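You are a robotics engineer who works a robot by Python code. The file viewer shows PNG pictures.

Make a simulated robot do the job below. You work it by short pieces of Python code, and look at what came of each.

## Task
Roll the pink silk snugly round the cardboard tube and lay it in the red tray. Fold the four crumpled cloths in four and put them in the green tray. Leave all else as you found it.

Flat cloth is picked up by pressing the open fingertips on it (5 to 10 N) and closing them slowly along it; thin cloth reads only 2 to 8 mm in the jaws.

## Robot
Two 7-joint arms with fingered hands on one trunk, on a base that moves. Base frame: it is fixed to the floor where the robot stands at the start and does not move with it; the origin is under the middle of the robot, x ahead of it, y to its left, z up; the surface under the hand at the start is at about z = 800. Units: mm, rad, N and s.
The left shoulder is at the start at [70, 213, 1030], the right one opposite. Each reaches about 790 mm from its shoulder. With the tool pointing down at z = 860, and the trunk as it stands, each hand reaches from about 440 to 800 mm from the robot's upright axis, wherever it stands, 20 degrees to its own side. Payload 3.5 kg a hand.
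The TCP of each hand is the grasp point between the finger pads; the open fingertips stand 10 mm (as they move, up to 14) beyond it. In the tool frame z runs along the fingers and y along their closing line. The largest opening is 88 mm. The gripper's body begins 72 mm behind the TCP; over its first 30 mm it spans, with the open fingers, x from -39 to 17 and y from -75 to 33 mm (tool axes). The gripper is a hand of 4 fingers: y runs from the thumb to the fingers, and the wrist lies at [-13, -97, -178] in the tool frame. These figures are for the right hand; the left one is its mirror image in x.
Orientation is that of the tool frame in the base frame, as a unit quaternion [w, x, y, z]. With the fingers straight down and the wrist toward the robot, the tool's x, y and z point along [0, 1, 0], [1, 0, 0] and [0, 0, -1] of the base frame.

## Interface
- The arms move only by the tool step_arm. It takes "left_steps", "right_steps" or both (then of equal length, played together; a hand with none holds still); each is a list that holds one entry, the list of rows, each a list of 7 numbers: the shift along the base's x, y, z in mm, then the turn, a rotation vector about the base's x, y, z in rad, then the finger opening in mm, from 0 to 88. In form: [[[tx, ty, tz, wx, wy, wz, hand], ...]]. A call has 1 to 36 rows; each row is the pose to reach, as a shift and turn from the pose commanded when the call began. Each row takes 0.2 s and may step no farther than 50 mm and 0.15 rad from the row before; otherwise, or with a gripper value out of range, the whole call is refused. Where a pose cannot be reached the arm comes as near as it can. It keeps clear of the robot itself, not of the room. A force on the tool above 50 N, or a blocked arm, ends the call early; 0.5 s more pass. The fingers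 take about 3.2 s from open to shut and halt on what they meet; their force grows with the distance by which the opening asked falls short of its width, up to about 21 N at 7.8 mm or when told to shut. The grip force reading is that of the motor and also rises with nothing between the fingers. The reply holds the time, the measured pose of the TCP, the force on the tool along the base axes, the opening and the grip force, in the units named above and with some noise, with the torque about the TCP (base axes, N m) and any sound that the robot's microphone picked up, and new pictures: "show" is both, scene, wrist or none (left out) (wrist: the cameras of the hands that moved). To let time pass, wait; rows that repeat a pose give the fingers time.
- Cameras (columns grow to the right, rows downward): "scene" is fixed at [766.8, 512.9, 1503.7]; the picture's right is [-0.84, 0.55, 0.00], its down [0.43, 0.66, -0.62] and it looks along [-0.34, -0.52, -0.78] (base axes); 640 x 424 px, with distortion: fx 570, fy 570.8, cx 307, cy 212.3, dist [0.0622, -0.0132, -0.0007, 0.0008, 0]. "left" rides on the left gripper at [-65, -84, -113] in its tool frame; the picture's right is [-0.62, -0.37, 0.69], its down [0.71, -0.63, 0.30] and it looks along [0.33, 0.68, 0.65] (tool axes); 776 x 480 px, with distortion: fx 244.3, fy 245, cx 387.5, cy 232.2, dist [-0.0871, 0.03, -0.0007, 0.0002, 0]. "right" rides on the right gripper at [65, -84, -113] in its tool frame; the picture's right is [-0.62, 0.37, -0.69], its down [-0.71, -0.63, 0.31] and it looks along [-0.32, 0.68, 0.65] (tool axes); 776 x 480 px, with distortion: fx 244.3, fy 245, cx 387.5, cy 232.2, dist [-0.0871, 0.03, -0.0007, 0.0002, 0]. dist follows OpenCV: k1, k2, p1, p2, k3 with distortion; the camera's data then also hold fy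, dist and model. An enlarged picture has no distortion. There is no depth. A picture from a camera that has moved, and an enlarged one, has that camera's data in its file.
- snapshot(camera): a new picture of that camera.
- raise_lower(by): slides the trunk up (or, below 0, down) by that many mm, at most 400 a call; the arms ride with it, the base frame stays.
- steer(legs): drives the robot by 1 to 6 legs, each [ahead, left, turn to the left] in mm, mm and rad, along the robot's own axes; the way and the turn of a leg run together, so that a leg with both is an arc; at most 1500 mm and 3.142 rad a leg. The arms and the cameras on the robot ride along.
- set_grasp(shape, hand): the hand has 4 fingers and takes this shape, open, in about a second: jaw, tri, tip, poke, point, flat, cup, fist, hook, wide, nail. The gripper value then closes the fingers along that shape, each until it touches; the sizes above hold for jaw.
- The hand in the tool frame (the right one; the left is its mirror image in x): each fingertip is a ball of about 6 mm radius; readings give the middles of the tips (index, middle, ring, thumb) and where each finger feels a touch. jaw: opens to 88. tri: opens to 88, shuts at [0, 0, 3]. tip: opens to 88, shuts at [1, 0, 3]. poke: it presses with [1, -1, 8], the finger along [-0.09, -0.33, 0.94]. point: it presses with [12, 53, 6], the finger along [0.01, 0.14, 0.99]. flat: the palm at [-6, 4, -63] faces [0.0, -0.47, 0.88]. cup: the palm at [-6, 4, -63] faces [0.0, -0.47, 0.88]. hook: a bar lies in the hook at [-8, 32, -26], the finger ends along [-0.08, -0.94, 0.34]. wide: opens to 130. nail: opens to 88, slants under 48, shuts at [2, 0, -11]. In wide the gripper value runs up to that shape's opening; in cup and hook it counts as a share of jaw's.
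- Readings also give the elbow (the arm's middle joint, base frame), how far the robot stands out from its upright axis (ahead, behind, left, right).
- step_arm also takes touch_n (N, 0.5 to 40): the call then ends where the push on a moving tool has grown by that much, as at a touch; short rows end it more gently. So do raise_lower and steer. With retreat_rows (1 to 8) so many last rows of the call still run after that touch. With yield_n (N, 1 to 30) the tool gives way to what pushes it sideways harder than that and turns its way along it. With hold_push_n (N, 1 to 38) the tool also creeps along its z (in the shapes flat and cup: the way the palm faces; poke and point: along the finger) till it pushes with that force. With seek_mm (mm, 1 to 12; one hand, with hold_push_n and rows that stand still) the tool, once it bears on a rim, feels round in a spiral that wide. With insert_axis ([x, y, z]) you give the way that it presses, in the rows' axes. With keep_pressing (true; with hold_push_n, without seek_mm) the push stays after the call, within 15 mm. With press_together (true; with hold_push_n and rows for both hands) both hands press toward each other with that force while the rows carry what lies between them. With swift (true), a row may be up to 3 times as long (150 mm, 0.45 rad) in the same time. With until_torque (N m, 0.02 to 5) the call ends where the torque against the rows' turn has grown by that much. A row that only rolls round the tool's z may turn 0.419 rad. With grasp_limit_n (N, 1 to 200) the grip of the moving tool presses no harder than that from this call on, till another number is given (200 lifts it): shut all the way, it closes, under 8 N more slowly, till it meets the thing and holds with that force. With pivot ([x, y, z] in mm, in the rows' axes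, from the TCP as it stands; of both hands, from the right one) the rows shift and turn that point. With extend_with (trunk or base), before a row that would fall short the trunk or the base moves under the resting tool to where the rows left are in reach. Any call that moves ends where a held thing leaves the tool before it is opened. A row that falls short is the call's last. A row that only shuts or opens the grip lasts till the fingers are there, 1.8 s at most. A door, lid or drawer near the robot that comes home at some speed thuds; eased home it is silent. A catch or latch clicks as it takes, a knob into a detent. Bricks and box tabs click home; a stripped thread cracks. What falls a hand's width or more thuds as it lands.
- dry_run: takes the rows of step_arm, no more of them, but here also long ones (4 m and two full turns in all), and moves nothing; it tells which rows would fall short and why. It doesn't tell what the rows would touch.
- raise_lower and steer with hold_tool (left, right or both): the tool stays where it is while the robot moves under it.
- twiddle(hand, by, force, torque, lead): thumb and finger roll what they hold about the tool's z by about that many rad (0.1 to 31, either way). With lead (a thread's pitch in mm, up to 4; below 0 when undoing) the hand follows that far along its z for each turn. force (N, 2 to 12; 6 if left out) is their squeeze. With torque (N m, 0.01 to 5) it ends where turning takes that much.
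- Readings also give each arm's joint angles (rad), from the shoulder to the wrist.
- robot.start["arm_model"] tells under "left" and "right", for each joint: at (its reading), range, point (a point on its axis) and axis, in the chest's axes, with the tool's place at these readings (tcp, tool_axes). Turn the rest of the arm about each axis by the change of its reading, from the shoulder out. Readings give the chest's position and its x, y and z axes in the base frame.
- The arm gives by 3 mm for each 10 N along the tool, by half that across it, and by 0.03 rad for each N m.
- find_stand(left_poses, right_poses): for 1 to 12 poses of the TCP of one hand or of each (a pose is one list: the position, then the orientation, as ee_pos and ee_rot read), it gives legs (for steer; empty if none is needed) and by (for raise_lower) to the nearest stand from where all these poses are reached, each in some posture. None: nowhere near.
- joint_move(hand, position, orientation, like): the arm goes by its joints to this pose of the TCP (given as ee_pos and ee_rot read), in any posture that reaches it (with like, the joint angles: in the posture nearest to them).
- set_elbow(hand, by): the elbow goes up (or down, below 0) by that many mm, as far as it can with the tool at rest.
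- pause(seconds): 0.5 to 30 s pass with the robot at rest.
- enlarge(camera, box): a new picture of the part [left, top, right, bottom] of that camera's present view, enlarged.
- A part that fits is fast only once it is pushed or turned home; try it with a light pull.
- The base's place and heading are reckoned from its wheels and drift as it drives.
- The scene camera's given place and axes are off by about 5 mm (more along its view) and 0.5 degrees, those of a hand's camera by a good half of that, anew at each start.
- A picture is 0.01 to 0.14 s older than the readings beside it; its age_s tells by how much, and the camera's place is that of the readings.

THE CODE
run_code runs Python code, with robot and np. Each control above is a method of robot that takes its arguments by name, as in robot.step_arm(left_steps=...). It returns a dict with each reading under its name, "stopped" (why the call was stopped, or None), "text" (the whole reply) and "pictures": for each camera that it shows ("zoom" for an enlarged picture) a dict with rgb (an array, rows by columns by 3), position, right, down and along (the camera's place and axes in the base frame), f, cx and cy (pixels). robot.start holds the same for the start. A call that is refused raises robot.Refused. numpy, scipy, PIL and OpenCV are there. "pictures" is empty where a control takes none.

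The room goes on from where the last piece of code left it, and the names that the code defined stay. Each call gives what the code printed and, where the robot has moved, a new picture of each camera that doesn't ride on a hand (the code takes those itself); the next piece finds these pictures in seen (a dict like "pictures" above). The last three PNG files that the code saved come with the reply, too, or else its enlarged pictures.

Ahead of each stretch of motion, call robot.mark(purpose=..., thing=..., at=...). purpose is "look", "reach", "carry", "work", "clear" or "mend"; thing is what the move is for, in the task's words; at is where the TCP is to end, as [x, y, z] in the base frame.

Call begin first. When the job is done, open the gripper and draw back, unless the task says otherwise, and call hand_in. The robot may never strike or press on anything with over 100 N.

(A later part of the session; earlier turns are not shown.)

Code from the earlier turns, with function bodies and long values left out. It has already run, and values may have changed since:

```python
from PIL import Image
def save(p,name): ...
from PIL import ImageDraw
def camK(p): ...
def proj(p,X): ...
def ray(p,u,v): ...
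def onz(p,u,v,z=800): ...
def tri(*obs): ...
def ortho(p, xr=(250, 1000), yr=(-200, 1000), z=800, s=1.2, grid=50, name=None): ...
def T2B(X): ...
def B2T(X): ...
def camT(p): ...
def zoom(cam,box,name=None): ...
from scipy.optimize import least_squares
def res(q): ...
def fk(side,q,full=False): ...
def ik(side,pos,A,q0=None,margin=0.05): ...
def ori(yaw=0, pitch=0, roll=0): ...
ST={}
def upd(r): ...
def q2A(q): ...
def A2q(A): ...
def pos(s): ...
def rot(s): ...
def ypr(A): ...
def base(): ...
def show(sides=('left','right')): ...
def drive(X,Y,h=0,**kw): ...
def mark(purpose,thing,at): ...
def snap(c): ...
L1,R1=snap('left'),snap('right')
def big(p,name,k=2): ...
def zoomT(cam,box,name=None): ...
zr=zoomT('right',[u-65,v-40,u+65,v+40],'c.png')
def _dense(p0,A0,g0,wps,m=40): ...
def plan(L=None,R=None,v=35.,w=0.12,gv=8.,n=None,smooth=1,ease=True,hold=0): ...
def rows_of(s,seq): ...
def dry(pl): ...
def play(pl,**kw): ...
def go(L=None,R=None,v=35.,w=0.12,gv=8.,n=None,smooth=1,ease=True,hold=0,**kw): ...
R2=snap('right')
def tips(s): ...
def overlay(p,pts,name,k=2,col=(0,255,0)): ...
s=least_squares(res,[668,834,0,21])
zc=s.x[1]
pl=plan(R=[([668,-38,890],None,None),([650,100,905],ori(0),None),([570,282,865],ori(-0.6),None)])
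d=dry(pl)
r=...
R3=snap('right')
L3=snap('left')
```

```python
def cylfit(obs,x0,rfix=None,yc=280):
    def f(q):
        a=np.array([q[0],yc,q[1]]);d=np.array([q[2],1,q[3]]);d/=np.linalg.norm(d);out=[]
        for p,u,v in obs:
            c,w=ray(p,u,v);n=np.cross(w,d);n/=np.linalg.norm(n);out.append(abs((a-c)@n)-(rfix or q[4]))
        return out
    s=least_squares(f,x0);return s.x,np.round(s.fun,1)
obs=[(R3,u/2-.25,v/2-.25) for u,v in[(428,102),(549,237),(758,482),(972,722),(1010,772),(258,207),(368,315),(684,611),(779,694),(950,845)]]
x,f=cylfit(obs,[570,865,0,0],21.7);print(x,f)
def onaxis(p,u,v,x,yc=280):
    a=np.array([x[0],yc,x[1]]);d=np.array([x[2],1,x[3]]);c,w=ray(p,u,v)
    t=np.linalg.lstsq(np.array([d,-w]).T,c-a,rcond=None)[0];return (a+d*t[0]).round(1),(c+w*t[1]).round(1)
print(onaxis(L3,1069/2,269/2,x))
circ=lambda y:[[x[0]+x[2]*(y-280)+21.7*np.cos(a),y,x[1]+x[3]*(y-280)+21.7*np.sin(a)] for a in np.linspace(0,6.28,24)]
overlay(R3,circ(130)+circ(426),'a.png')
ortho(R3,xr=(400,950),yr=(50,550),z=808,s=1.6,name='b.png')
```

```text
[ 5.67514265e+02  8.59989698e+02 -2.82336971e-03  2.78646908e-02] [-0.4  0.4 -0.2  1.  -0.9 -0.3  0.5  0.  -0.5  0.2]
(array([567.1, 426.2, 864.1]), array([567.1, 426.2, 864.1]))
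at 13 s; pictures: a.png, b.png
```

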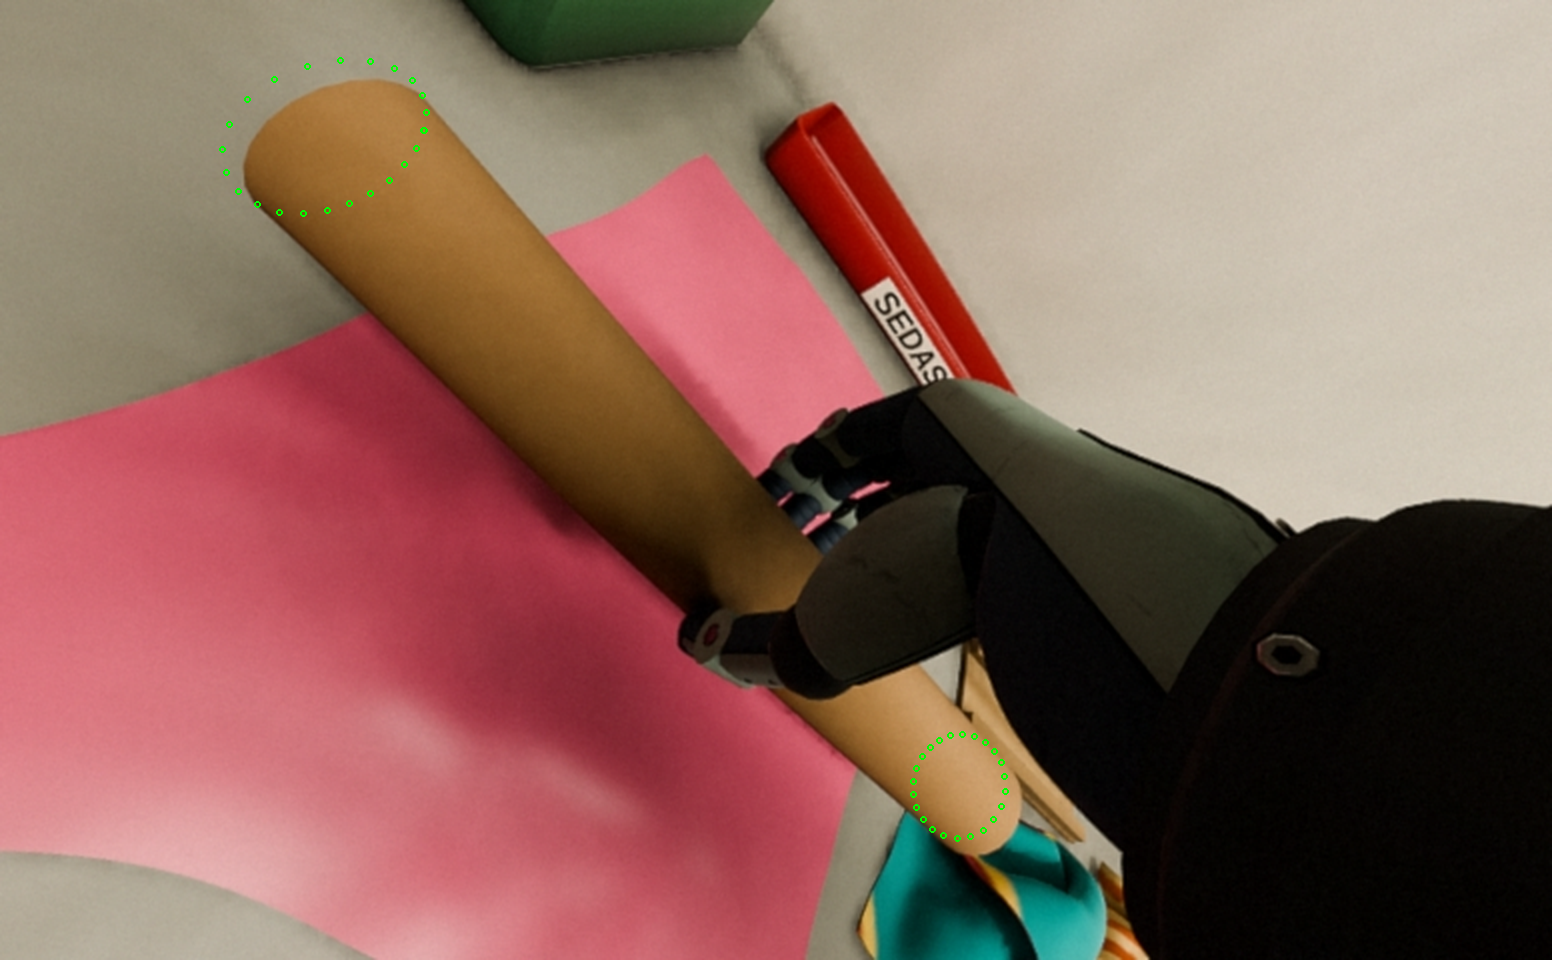

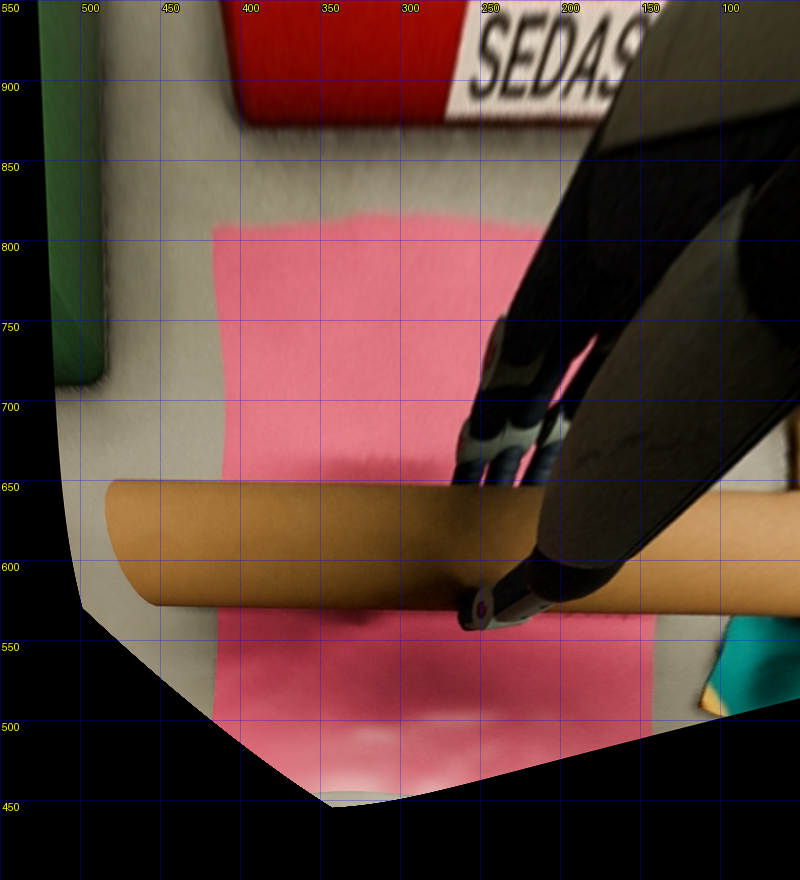

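```python
r=go(R=[([572,287,843],ori(-1.1,0,-1.0),None)],v=12);show(['right'])
r=go(R=[([572,287,829],None,None)],v=2.5,ease=False,touch_n=2.0);show(['right']);print(r['text'][:200])
```

```text
t 14.6 stopped: None base [1.97190e+01 2.66044e+02 1.00000e-03] chest z 1030.3
  right [572.1 287.1 842.8] [-1.4  0.1 -0.8] F [ 0.1 -0.  -0.5] w 38.5 g 9.9 q [ 2.17 -0.09  0.92  1.55  0.95  0.04  0.09]
STOPPED: stopped in row 6 (right hand): the force on the tool changed by as much as was asked; the commanded pose now lies on the row's line, as far along as the tool got
t 16.5 stopped: stopped in row 6 (right hand): the force on the tool changed by as much as was asked; the commanded pose now lies on the row's line, as far along as the tool got base [1.97190e+01 2.66044e+02 1.00000e-03] chest z 1030.3
  right [571.8 286.8 832.3] [-1.4  0.1 -0.8] F [ 0.4 -0.1  0.3] w 37.1 g 10.4 q [ 2.15 -0.09  0.91  1.56  0.94  0.06  0.1 ]
time: 16.5
left_ee_pos: [199.8, 722.0, 999.3]
left_ee_rot: [0.0, 0.553, 0.833, -0.006]
left_contact_force: [-0.1, -0.1, 0.1]
left_torque: [0.01, -0.01, 0.01]
left_gripper_width: 87.7
left_grasp_force:
at 16 s; pictures: scene
```

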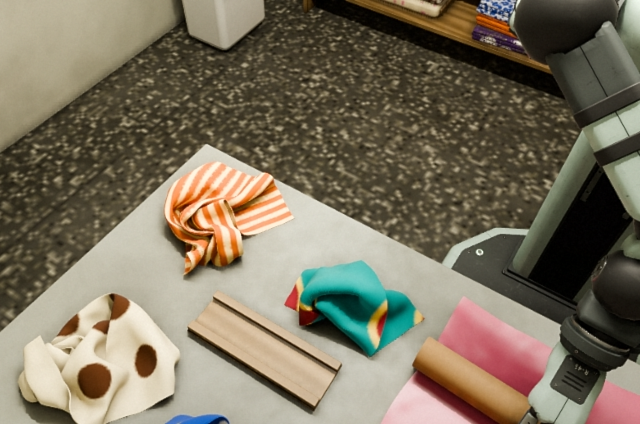

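```python
mark('clear','cardboard tube',[572,287,880])
r=go(R=[(None,None,58)],gv=7,ease=False,hold=1);show(['right']);print(ST['right_fingertips'])
R4=snap('right');L4=snap('left');save(R4,'a.png')
ortho(L4,xr=(400,850),yr=(100,550),z=808,s=1.6,name='b.png')
ortho(R4,xr=(400,850),yr=(100,550),z=808,s=1.6,name='c.png')
```

```text
t 18.0 stopped: None base [1.97190e+01 2.66044e+02 1.00000e-03] chest z 1030.3
  right [571.9 286.7 832.4] [-1.5  0.1 -0.8] F [ 0.3 -0.   0.1] w 60.5 g 0.1 q [ 2.15 -0.09  0.91  1.56  0.94  0.06  0.1 ]
[[5.2, 34.8, 4.2], [-9.0, 34.7, 4.3], [-22.9, 35.1, -0.5], [-0.1, -34.4, 2.3]]
at 18 s; pictures: scene, a.png, b.png, c.png
```

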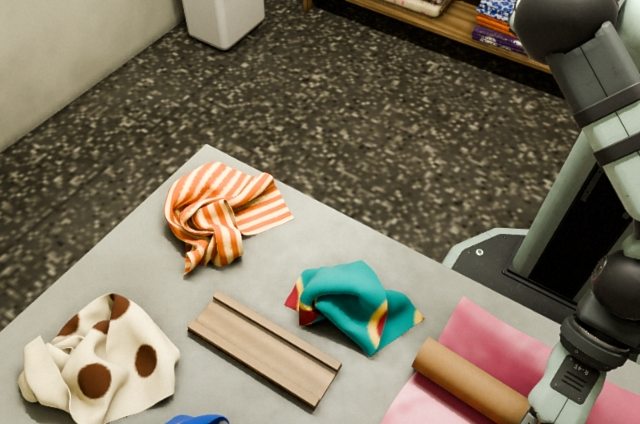

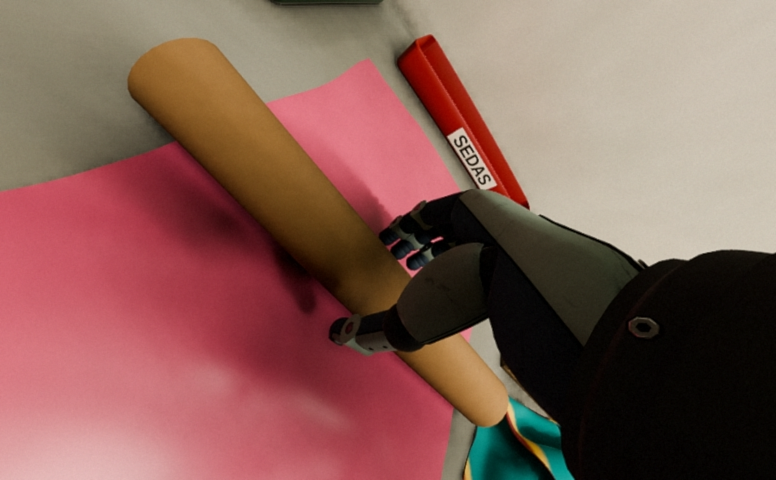

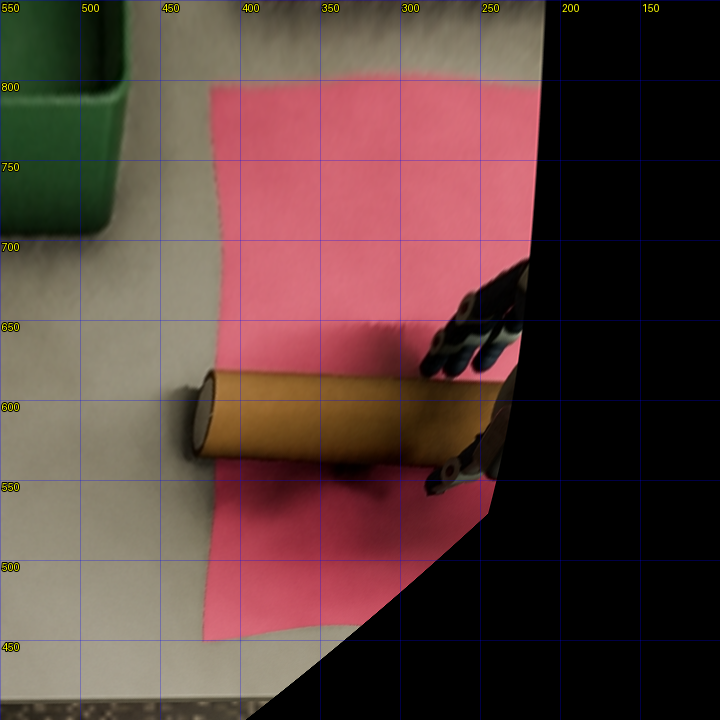

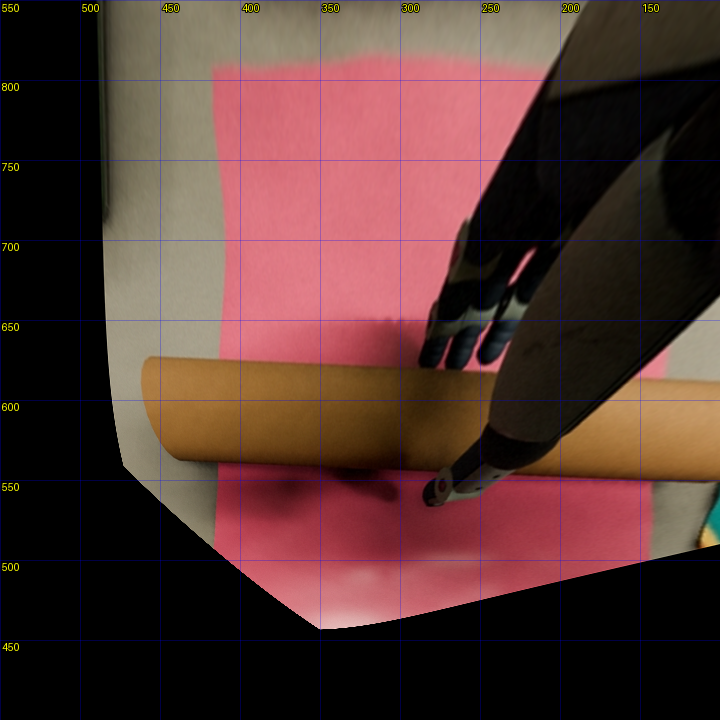

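```python
mark('reach','pink silk',[474,168,815])
pl=plan(R=[([572,287,880],None,58),([520,220,895],ori(0,2),48),([474,168,850],ori(0,2),40)],
        L=[([467,560,985],None,80),([470,450,915],ori(0,2),55),([476,392,850],ori(0,2),40)])
d=dry(pl);print(d['text'])
if 'every row' in d['text']:
    r=play(pl);show()
    print(B2T(ST['left_elbow']),ST['left_fingertips'],ST['right_fingertips'])
    R5=snap('right');L5=snap('left');save(R5,'a.png');save(L5,'b.png')
    def side(*ims,name):
        W=sum(i.width for i in ims);H=max(i.height for i in ims);o=Image.new('RGB',(W,H));x=0
        for i in ims:o.paste(i,(x,0));x+=i.width
        o.save(name)
    side(ortho(L5,xr=(390,650),yr=(280,480),z=808,s=3,grid=20),ortho(R5,xr=(390,650),yr=(80,280),z=808,s=3,grid=20),name='c.png')
```

```text
every row is in reach
left fingertips at the last pose, as now bent (base frame): [[331.0, 560.0, 851.0], [327.0, 573.0, 850.0], [321.0, 586.0, 853.0], [238.0, 526.0, 848.0]]
right fingertips at the last pose, as now bent (base frame): [[401.0, 358.0, 847.0], [407.0, 345.0, 847.0], [412.0, 332.0, 851.0], [339.0, 326.0, 845.0]]
t 20.9 stopped: None base [1.96800e+01 2.65952e+02 1.00000e-03] chest z 1030.7
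  left [475.4 391.7 851.6] [0.3 1.9 0. ] F [0.  0.3 0. ] w 40.0 g 0.0 q [2.31 0.47 0.95 2.29 1.08 0.34 0.15]
  right [474.4 168.  849.3] [ 0.3  1.8 -0.5] F [0.  0.  0.1] w 39.6 g 0.1 q [2.37 0.3  0.89 2.26 0.99 0.3  0.25]
[ 303.23897115  591.53962367 1203.        ] [[-5.1, 26.3, 2.8], [8.8, 26.2, 3.0], [23.0, 26.8, 0.5], [0.2, -26.1, 2.3]] [[5.1, 25.7, 3.0], [-8.7, 26.0, 3.2], [-23.1, 26.7, 0.0], [-0.2, -26.7, 2.9]]
at 21 s; pictures: scene, a.png, b.png, c.png
```

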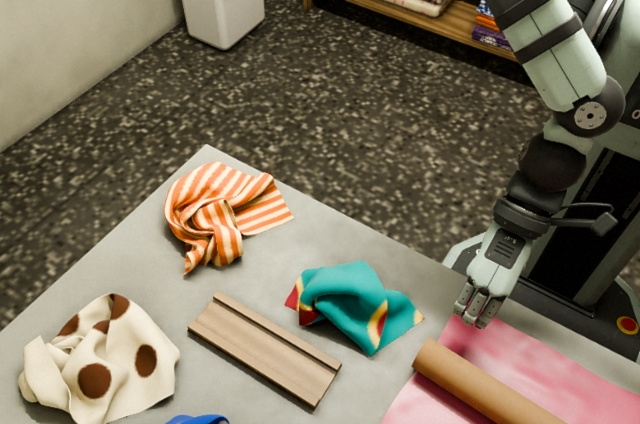

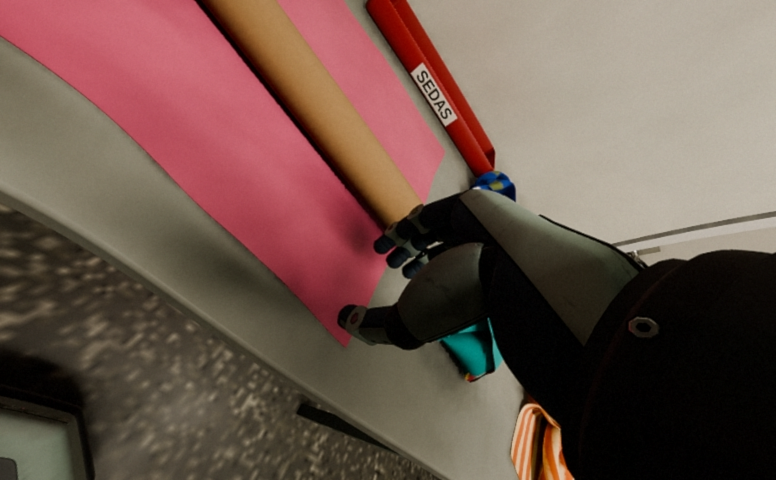

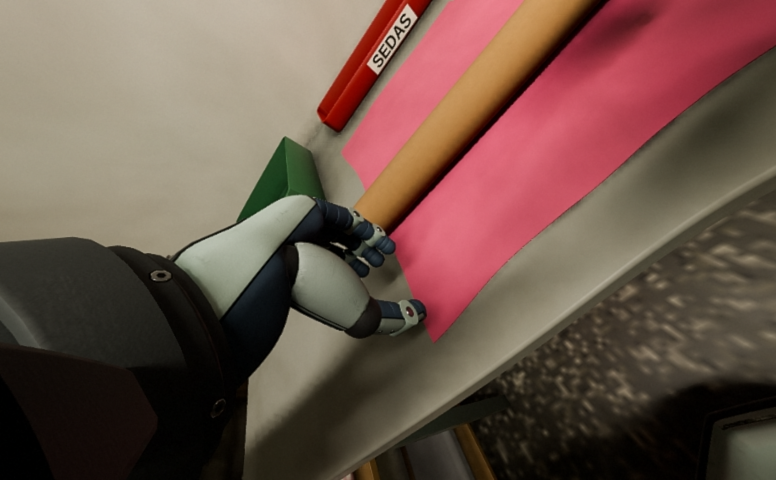

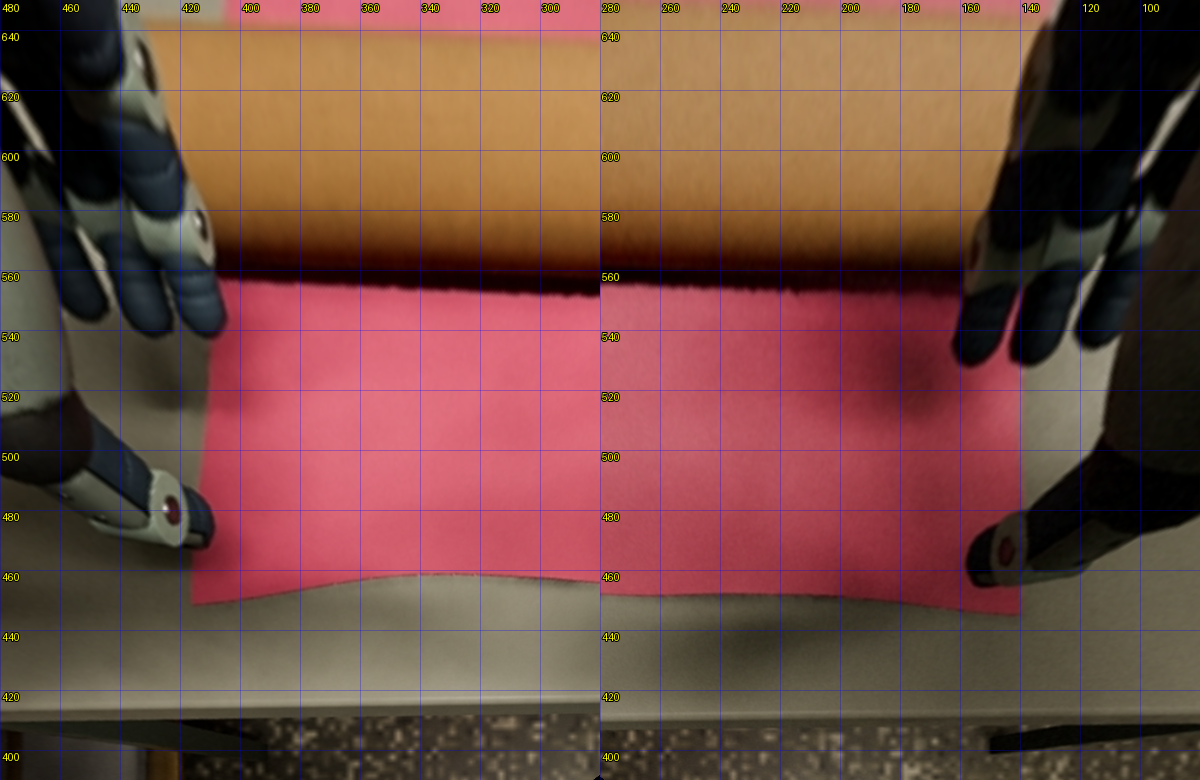

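```python
r=go(L=[([480,389,824],ori(0,0.5),40)],R=[([475,168,824],ori(0,0.5),40)],v=15)
r=go(L=[(None,None,40)],R=[(None,None,40)],n=4,ease=False,hold_push_n=6);show();print(r['text'])
```

```text
t 23.5 stopped: None base [1.97190e+01 2.66044e+02 1.00000e-03] chest z 1030.6
  left [479.7 388.3 814.1] [-0.3  0.6 -0.1] F [0.1 0.3 0.1] w 40.0 g 0.0 q [2.21 0.44 0.91 2.25 1.02 0.42 0.12]
  right [475.2 168.1 815. ] [0.1 0.8 0.1] F [0.  0.  0.2] w 39.8 g 0.0 q [2.28 0.28 0.85 2.24 0.95 0.38 0.24]
time: 23.5
left_ee_pos: [289.8, 544.9, 814.1]
left_ee_rot: [0.004, 0.554, 0.833, 0.004]
left_contact_force: [0.0, 0.3, 0.1]
left_mean force: [-0.02, 0.08, 0.11]
left_torque: [-0.04, -0.01, -0.02]
left_gripper_width: 40.0
left_grasp_force: 0.0
left_shape: jaw
left_fingertips: [[-5.1, 26.3, 2.8], [8.8, 26.2, 3.0], [23.0, 26.8, 0.5], [0.2, -26.1, 2.3]]
left_joint angles: [2.21, 0.443, 0.906, 2.246, 1.019, 0.419, 0.115]
left_elbow: [68.9, 664.1, 1181.0]
right_ee_pos: [371.7, 340.4, 815.0]
right_ee_rot: [0.003, 0.551, 0.834, 0.006]
right_contact_force: [0.0, 0.0, 0.2]
right_mean force: [0.07, -0.07, 0.15]
right_torque: [0.0, 0.01, 0.0]
right_gripper_width: 39.8
right_grasp_force: 0.0
right_shape: jaw
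right_fingertips: [[5.1, 25.7, 3.0], [-8.7, 26.0, 3.2], [-23.1, 26.7, 0.0], [-0.2, -26.7, 2.9]]
right_joint angles: [2.276, 0.283, 0.846, 2.236, 0.948, 0.38, 0.243]
right_elbow: [299.9, 118.0, 1203.9]
left joints allow a turn about the tool's z of: [3.491, -3.665]
right joints allow a turn about the tool's z of: [2.094, -3.491]
trunk travel left (down, up): [-594.0, 246.0]
robot x, y, heading: [-85.8, 252.6, 0.402]
stands out: [520.0, 260.0, 390.0, 350.0]
chest position: [-82.6, 253.5, 1030.6]
chest axes: [[0.9207, 0.3902, -0.0032], [-0.3902, 0.9207, -0.0003], [0.0028, 0.0015, 1.0]]
at 23 s; pictures: scene
```

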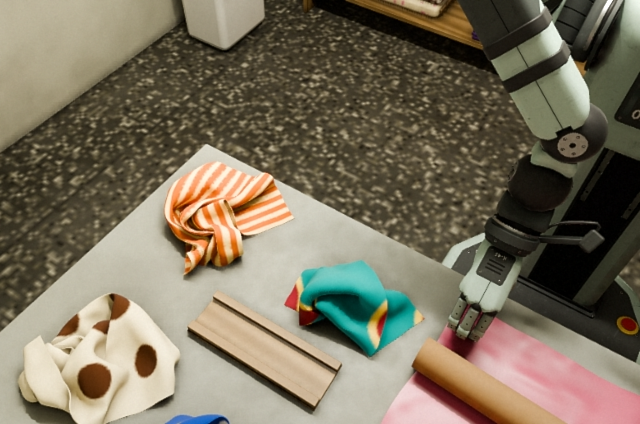

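```python
r=go(L=[(None,None,40)],R=[(None,None,40)],n=5,ease=False,hold_push_n=6);show()
def tch():
    for s in('left','right'): print('  ',s,'tips',ST[s+'_fingertips'],'touch',[l for l in r['text'].split('\n') if l.startswith(s+'_touch')])
tch()
```

```text
t 24.8 stopped: None base [1.96800e+01 2.65952e+02 1.00000e-03] chest z 1030.8
  left [480.  387.8 809.8] [-0.2  0.6 -0.3] F [0.5 0.1 7.6] w 39.6 g 0.0 q [2.19 0.44 0.9  2.24 1.01 0.43 0.11]
  right [475.6 167.7 812.8] [0.1 1.  0.2] F [ 0.1 -0.6  6.4] w 40.0 g 0.0 q [2.26 0.28 0.84 2.23 0.94 0.39 0.24]
   left tips [[-5.1, 26.3, 2.8], [8.8, 26.2, 3.0], [23.0, 26.8, 0.5], [0.1, -25.7, 3.5]] touch ['left_touch: [-, -, -, [-2.7, -29.6, 9.8]]']
   right tips [[5.1, 25.7, 3.0], [-8.7, 26.0, 3.2], [-23.1, 26.7, 0.0], [-0.2, -26.5, 2.3]] touch ['right_touch: [-, -, -, [3.1, -29.9, 10.0]]']
at 25 s; pictures: scene
```

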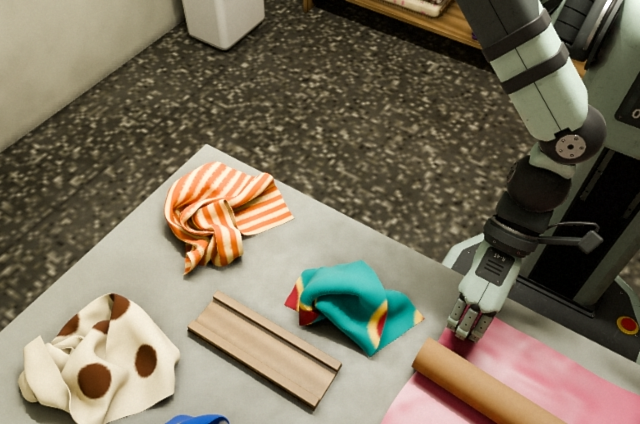

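```python
r=go(L=[(None,ori(0,-2),40)],R=[(None,ori(0,-2),40)],n=1,hold=2,ease=False,hold_push_n=7);show();tch()
pL,pR=pos('left'),pos('right')
r=go(L=[(pL+[17,0,0],None,0)],R=[(pR+[17,0,0],None,0)],gv=4,ease=False,hold=3,hold_push_n=7,grasp_limit_n=200);show();tch()
def ztip(s,name=None,hw=95):
    p=snap(s);u,v=proj(p,pos(s));v+=5
    return zoomT(s,[u-hw,v-hw*.62,u+hw,v+hw*.62],name)
zl=ztip('left','a.png');zr=ztip('right','b.png')
```

```text
t 25.5 stopped: None base [1.96800e+01 2.65952e+02 1.00000e-03] chest z 1030.7
  left [480.6 387.9 809.7] [-0.2 -1.6  0.2] F [0.  0.3 6.2] w 40.1 g 0.0 q [2.2  0.44 0.9  2.21 1.   0.37 0.08]
  right [476.4 168.1 813.8] [-0.2 -1.8  0. ] F [ 0.4 -1.4  8.2] w 40.1 g 0.0 q [2.27 0.29 0.85 2.19 0.93 0.32 0.2 ]
   left tips [[-4.9, 24.6, 2.6], [8.8, 26.2, 3.0], [23.0, 26.8, 0.5], [0.1, -27.2, 3.6]] touch []
   right tips [[5.1, 27.1, 2.9], [-8.7, 26.0, 3.2], [-23.1, 26.7, 0.0], [0.8, -26.8, 3.8]] touch ['right_touch: [[9.0, 27.2, 10.0], -, -, -]']
STOPPED: stopped in row 11 (left hand): the held thing left the tool; the commanded pose is now the measured one
t 28.1 stopped: stopped in row 11 (left hand): the held thing left the tool; the commanded pose is now the measured one base [1.97190e+01 2.66044e+02 1.00000e-03] chest z 1030.6
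  left [496.8 388.1 810. ] [-0.2 -1.8  0.2] F [0.2 0.7 5.1] w 0.0 g 0.0 q [2.18 0.44 0.9  2.14 0.98 0.35 0.02]
  right [491.6 168.4 813.4] [ 0.  -2.3 -0. ] F [ 0.5 -0.   3.7] w 0.0 g 1.7 q [2.26 0.3  0.84 2.13 0.91 0.29 0.14]
   left tips [[-4.7, 4.8, 2.9], [8.4, 5.6, 3.1], [22.9, 2.2, -0.1], [-0.2, -5.0, 1.8]] touch []
   right tips [[4.8, 2.9, 3.7], [-8.9, 3.1, 4.0], [-23.2, -1.0, 1.2], [-1.2, -4.3, 2.8]] touch []
at 31 s; pictures: scene, a.png, b.png
```

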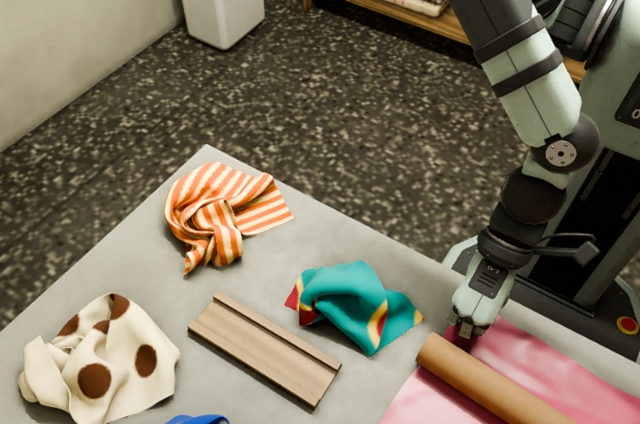

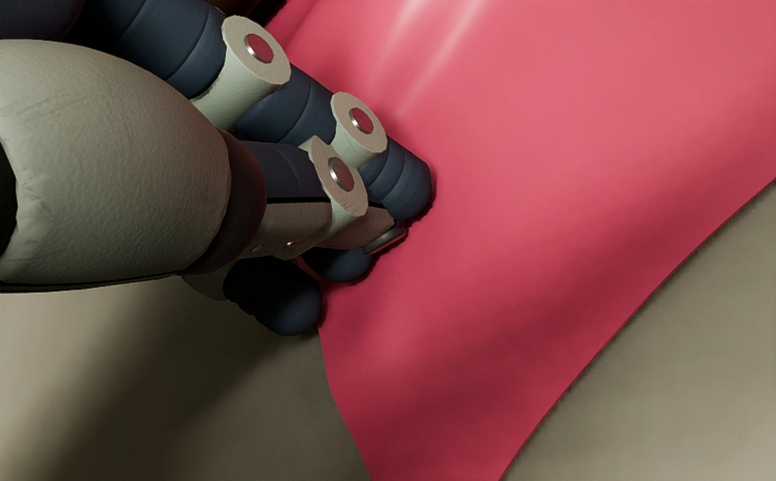

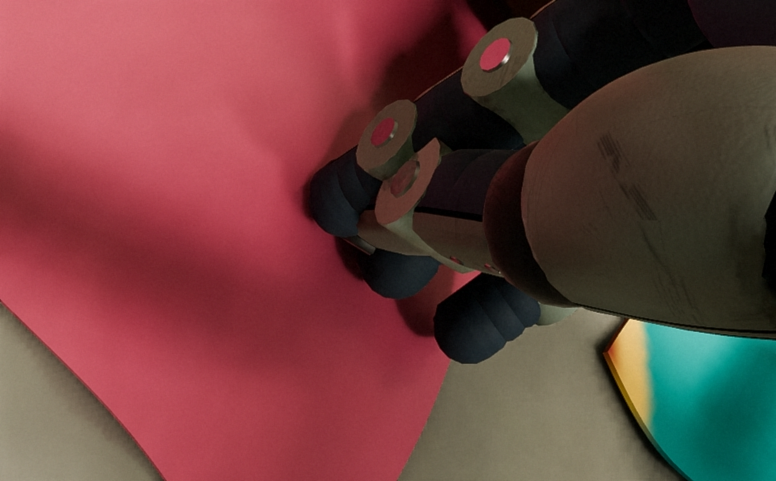

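```python
def balls(p,cs,name,r=6,k=1):
    im=Image.fromarray(p['rgb']); im=im.resize((im.width*k,im.height*k),Image.LANCZOS);dr=ImageDraw.Draw(im)
    for c in cs:
        u,v=(proj(p,c)+.5)*k;rr=k*p['f']*r/((c-p['position'])@p['along']);dr.ellipse([u-rr,v-rr,u+rr,v+rr],outline=(0,255,0))
    if name: im.save(name)
    return im
side(balls(zl,tips('left'),None),balls(zr,tips('right'),None),name='a.png')
print('nr',tri((R1,404/2-.25,882/2-.25),(R5,346,347)))
print('fr',tri((R1,715/2-.25,459/2-.25),(R2,555/2-.25,170/2-.25),(R5,445,154)))
print('fl',tri((R1,499/2-.25,221/2-.25),(R3,707/2-.25,153/2-.25),(R4,369,58)))
print('nl',tri((L1,1304/2-.25,426/2-.25),(L5,435,343)))
print('flL',tri((L1,905/2-.25,211/2-.25),(L5,341,154)))
R6=snap('right');L6=snap('left')
side(ortho(L6,xr=(390,650),yr=(280,480),z=805,s=3,grid=20),ortho(R6,xr=(390,650),yr=(80,280),z=805,s=3,grid=20),name='b.png')
side(Image.fromarray(L6['rgb']),Image.fromarray(R6['rgb']),name='c.png')
```

```text
nr (array([446.3, 137.7, 805.7]), [0.4, 0.4])
fr (array([808.7, 132.8, 808.1]), [1.9, 1.8, 2.2])
fl (array([807.8, 416.6, 808.1]), [0.6, 0.6, 0.1])
nl (array([450.2, 419.7, 799.7]), [0.4, 0.4])
flL (array([801.4, 416.6, 798.4]), [1.8, 1.8])
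at 34 s; pictures: a.png, b.png, c.png
```

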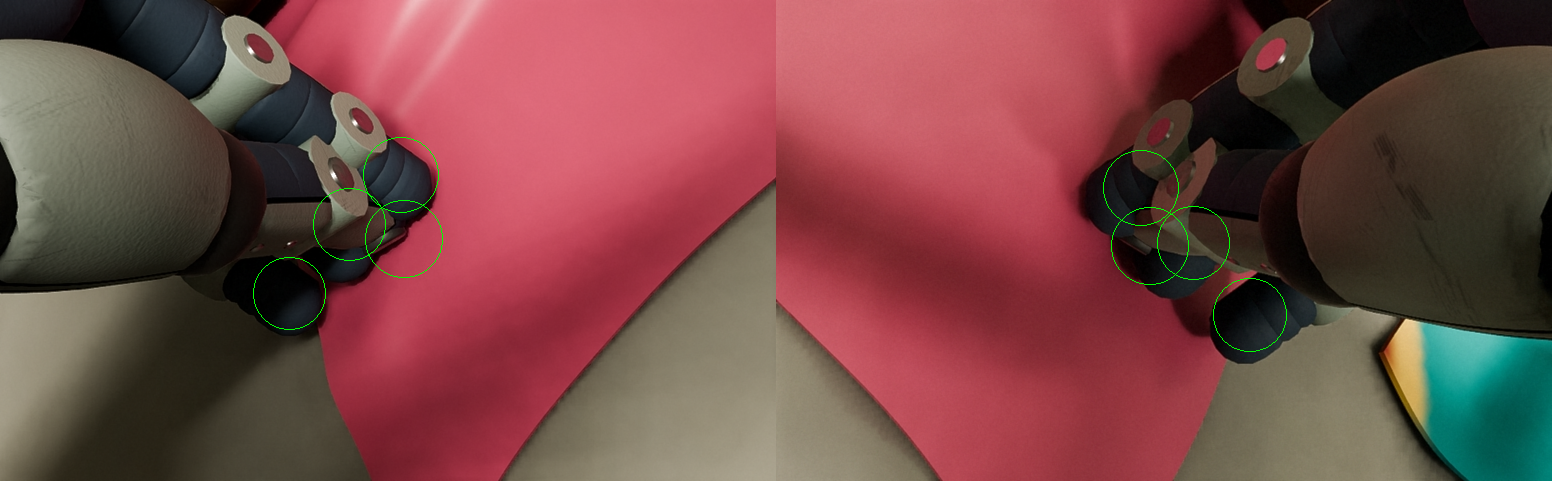

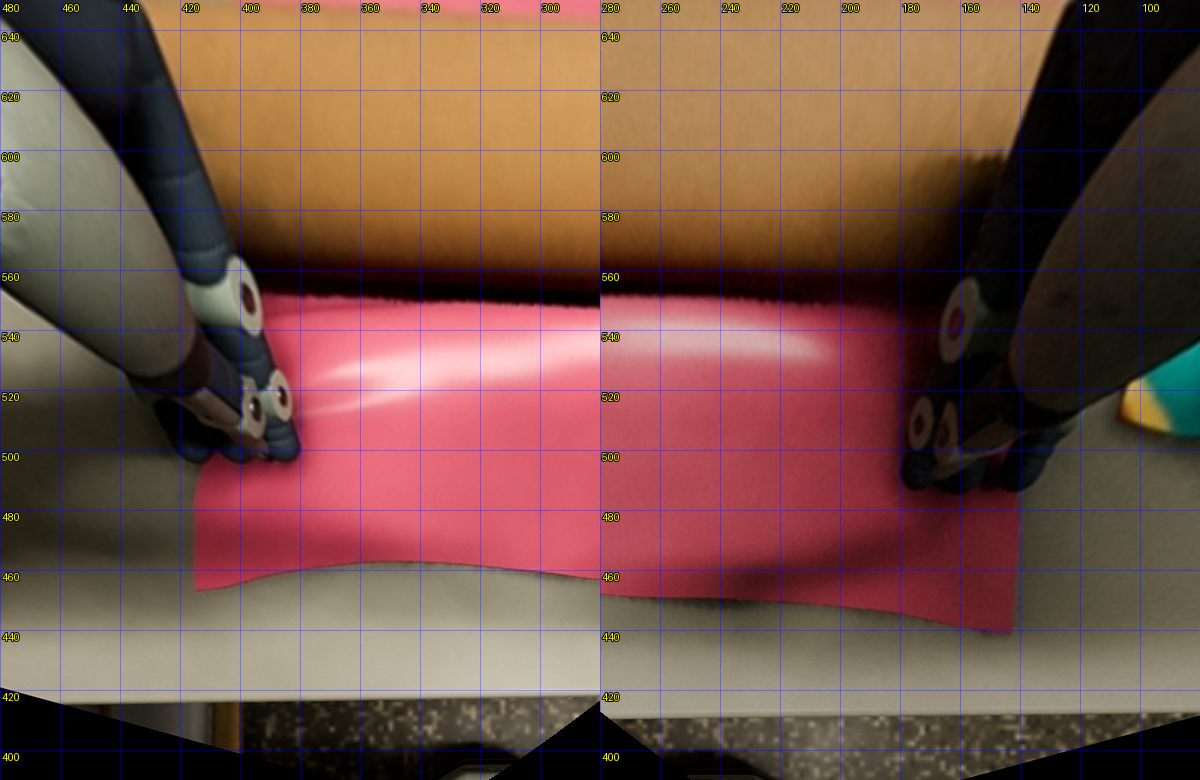

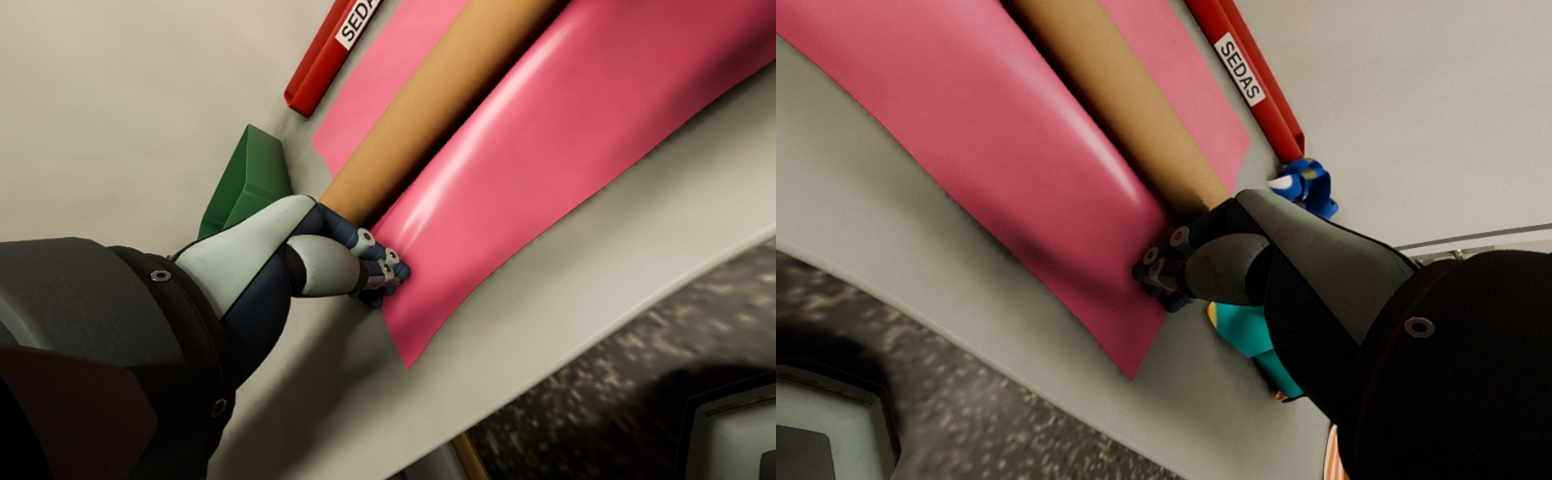

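```python
ZT={'left':800.,'right':806.}
mark('mend','pink silk',[454,171,815])
pl=plan(R=[([488,168,828],ori(5,0),10),([454,171,838],ori(80,0),28)],L=[([493,388,826],ori(-5,0),10),([471,389,836],ori(-80,0),28)],v=20,w=0.14)
d=dry(pl);print(d['text'])
if 'every row' in d['text']:
    r=play(pl);show();print(B2T(ST['left_elbow']),B2T(ST['right_elbow']))
    R6=snap('right');L6=snap('left')
    side(ortho(L6,xr=(390,650),yr=(280,480),z=800,s=3,grid=20),ortho(R6,xr=(390,650),yr=(80,280),z=806,s=3,grid=20),name='b.png')
    side(Image.fromarray(L6['rgb']),Image.fromarray(R6['rgb']),name='c.png')
```

```text
every row is in reach
left fingertips at the last pose, as now bent (base frame): [[277.0, 538.0, 830.0], [289.0, 547.0, 830.0], [299.0, 556.0, 833.0], [283.0, 541.0, 831.0]]
right fingertips at the last pose, as now bent (base frame): [[345.0, 334.0, 833.0], [357.0, 336.0, 833.0], [373.0, 339.0, 835.0], [349.0, 338.0, 834.0]]
t 37.4 stopped: None base [1.96800e+01 2.65952e+02 1.00000e-03] chest z 1030.1
  left [470.9 389.6 833.9] [-80.3   0.2  -0.2] F [0.1 0.2 0.1] w 26.8 g 0.0 q [ 2.19  0.79  0.83  1.95  0.48 -0.43 -1.66]
  right [453.8 171.4 836.7] [80.   0.2  0.3] F [ 0.2 -0.1  0.1] w 25.2 g 0.1 q [ 2.26  0.69  0.75  2.03  0.36 -0.36 -1.52]
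[ 282.87085936  671.77652305 1142.9       ] [ 288.63987386 -121.32536099 1166.        ]
at 37 s; pictures: scene, b.png, c.png
```

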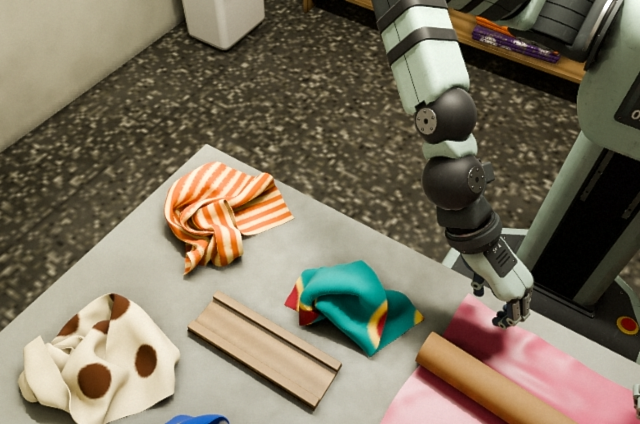

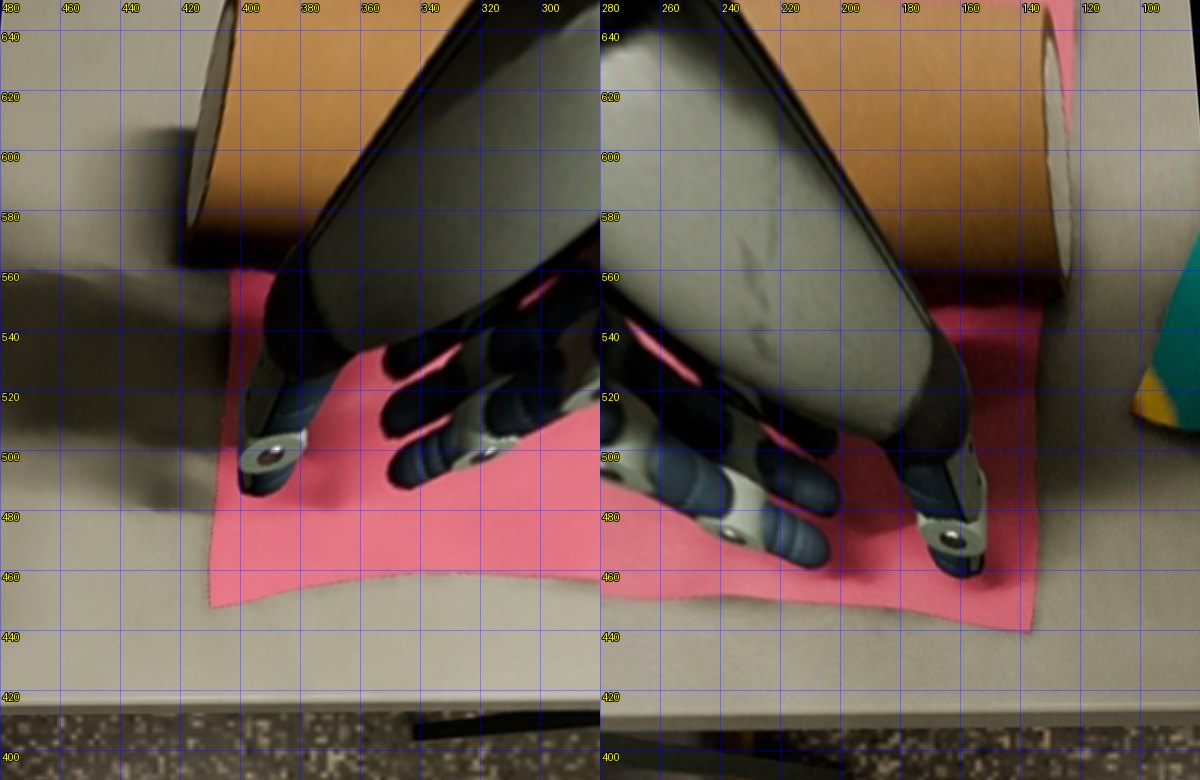

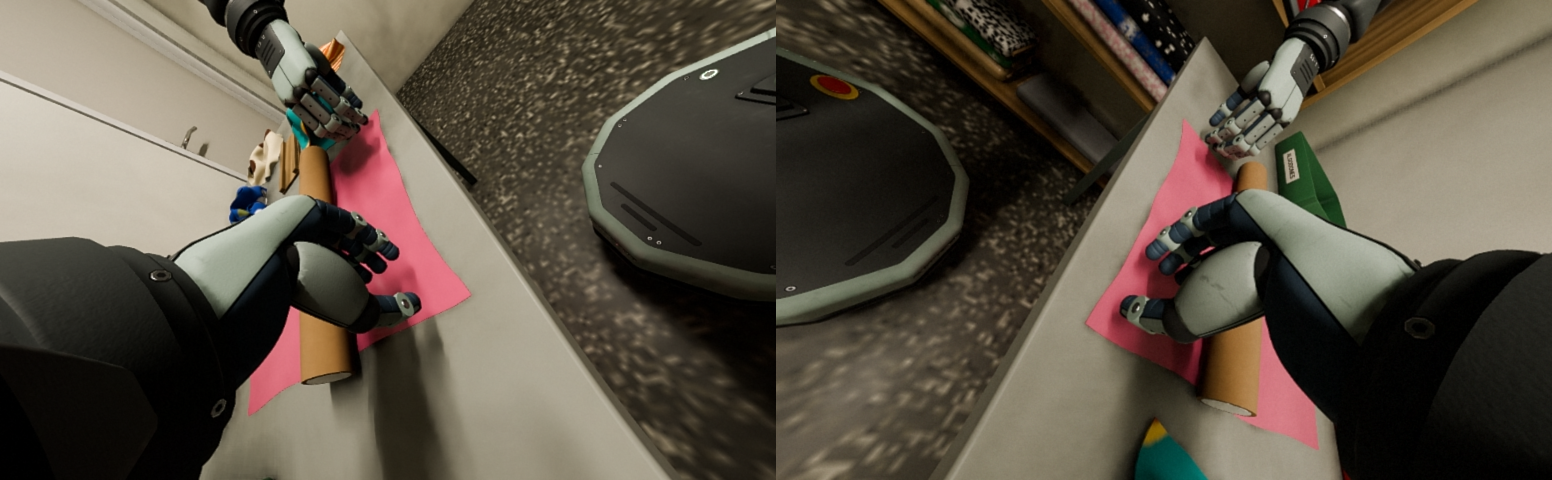

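```python
def cop(s):
    F=B2T(ST[s+'_contact_force']);M=B2T(ST[s+'_torque']);A=rot(s);f=A.T@F;m=A.T@M
    return np.round([-m[1]/f[2],m[0]/f[2]],1) if abs(f[2])>2 else None
def tch():
    for s in('left','right'): print('  ',s,'tips',ST[s+'_fingertips'],[l for l in r['text'].split('\n') if l.startswith(s+'_touch')],'M',(rot(s).T@B2T(ST[s+'_torque'])).round(3),'cop',cop(s))
tch()
r=go(L=[([465,380,813],ori(-80,0),32)],R=[([457,165,816],ori(80,0.5),32)],v=10)
r=go(L=[(None,None,32)],R=[(None,None,32)],n=4,ease=False,hold_push_n=9);show();tch()
zl=ztip('left');zr=ztip('right');side(Image.fromarray(zl['rgb']),Image.fromarray(zr['rgb']),name='a.png')
```

```text
left tips [[-5.4, 19.1, 4.0], [9.8, 20.4, 2.4], [22.7, 20.0, -0.4], [-1.0, -19.6, 1.2]] [] M [-0.017 -0.011  0.   ] cop None
   right tips [[5.1, 19.8, 3.3], [-9.0, 20.4, 3.0], [-22.6, 19.7, 0.0], [-0.1, -20.2, 3.6]] [] M [ 0.003  0.032 -0.01 ] cop None
t 39.9 stopped: None base [1.97190e+01 2.66044e+02 1.00000e-03] chest z 1030.2
  left [465.  378.8 810.2] [-79.6   0.3   0.5] F [ 0.4  0.6 11.1] w 31.9 g 0.1 q [ 2.13  0.76  0.82  1.98  0.44 -0.34 -1.65]
  right [457.4 165.3 813.7] [80.1  0.5 -0.3] F [-0.6 -0.8  9.6] w 32.2 g 0.1 q [ 2.2   0.69  0.72  2.01  0.32 -0.33 -1.58]
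   left tips [[-5.2, 22.3, 3.2], [8.8, 21.3, 2.8], [23.0, 22.3, -0.2], [0.2, -23.1, 2.7]] ['left_touch: [-, -, -, [-2.5, -25.5, 10.2]]'] M [ 0.211  0.007 -0.008] cop [ 0. -0.]
   right tips [[5.4, 22.7, 3.5], [-8.8, 22.2, 3.6], [-23.3, 21.9, 0.9], [-0.5, -23.3, 2.3]] [] M [ 0.143  0.003 -0.011] cop [ 0. -0.]
at 40 s; pictures: scene, a.png
```

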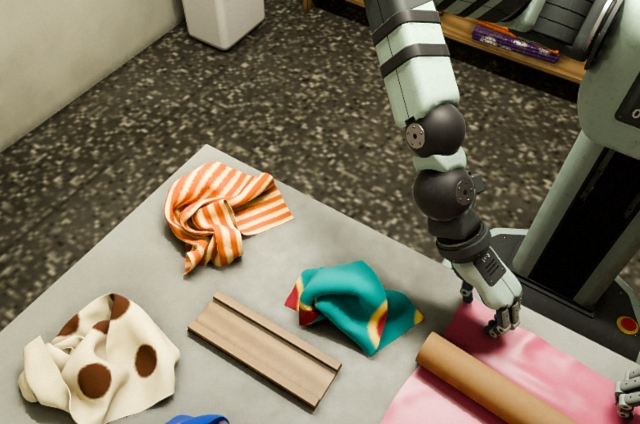

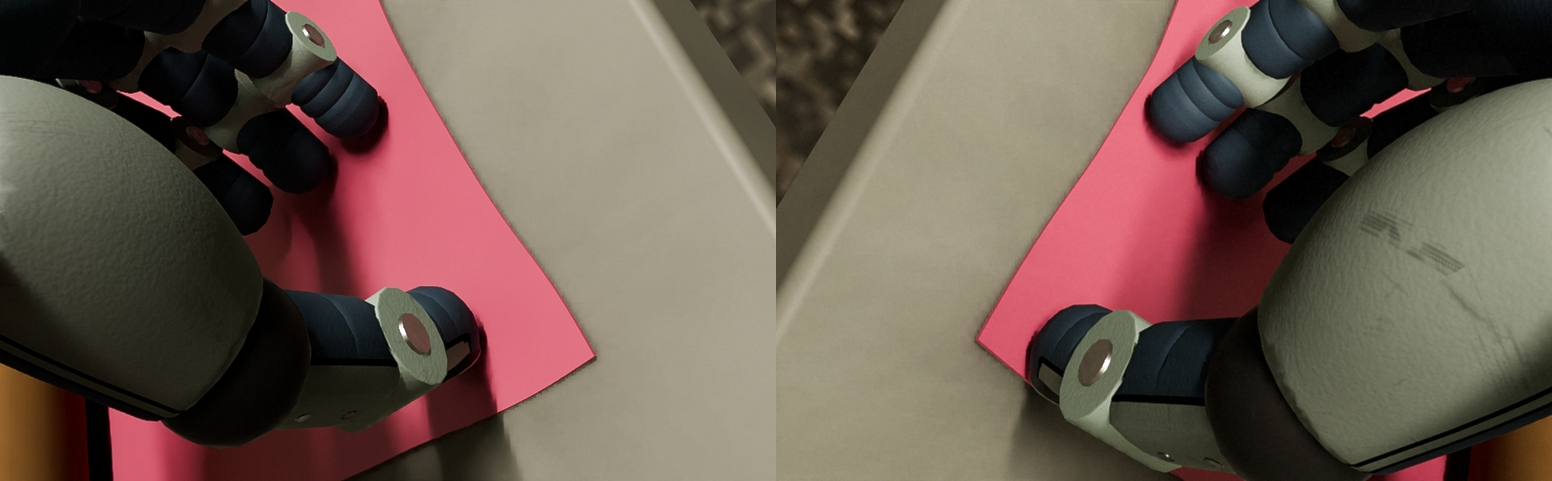

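```python
def cop(s):
    F=B2T(ST[s+'_contact_force']);M=B2T(ST[s+'_torque']);A=rot(s);f=A.T@F;m=A.T@M
    return np.round(1000*np.array([-m[1]+0.01*f[0],m[0]+0.01*f[1]])/f[2],1) if abs(f[2])>2 else None
def zz(name='a.png',hw=95):
    global zl,zr
    zl=ztip('left',hw=hw);zr=ztip('right',hw=hw);side(Image.fromarray(zl['rgb']),Image.fromarray(zr['rgb']),name=name)
r=go(L=[(None,None,16)],R=[(None,None,16)],gv=4,ease=False,hold_push_n=9);show();tch();zz()
```

```text
t 42.2 stopped: None base [1.96800e+01 2.65952e+02 1.00000e-03] chest z 1030.1
  left [464.9 378.1 810.2] [-79.9   0.4   0.2] F [ 1.  -2.3  9. ] w 13.7 g 2.0 q [ 2.13  0.76  0.82  1.98  0.43 -0.35 -1.65]
  right [457.3 166.3 812.6] [80.1  1.1 -0.2] F [0.6 1.8 8.6] w 15.1 g 2.6 q [ 2.2   0.7   0.72  2.01  0.31 -0.33 -1.58]
   left tips [[-4.5, 14.3, 3.4], [9.1, 14.3, 3.2], [22.6, 10.1, 0.4], [0.0, -7.2, 1.1]] [] M [-0.156 -0.054 -0.021] cop [-6.7 14.6]
   right tips [[4.8, 11.2, 3.2], [-10.0, 12.6, 1.4], [-23.3, 9.6, 1.3], [0.0, -8.6, 1.4]] [] M [-0.092  0.04   0.001] cop [5.  8.3]
at 42 s; pictures: scene, a.png
```

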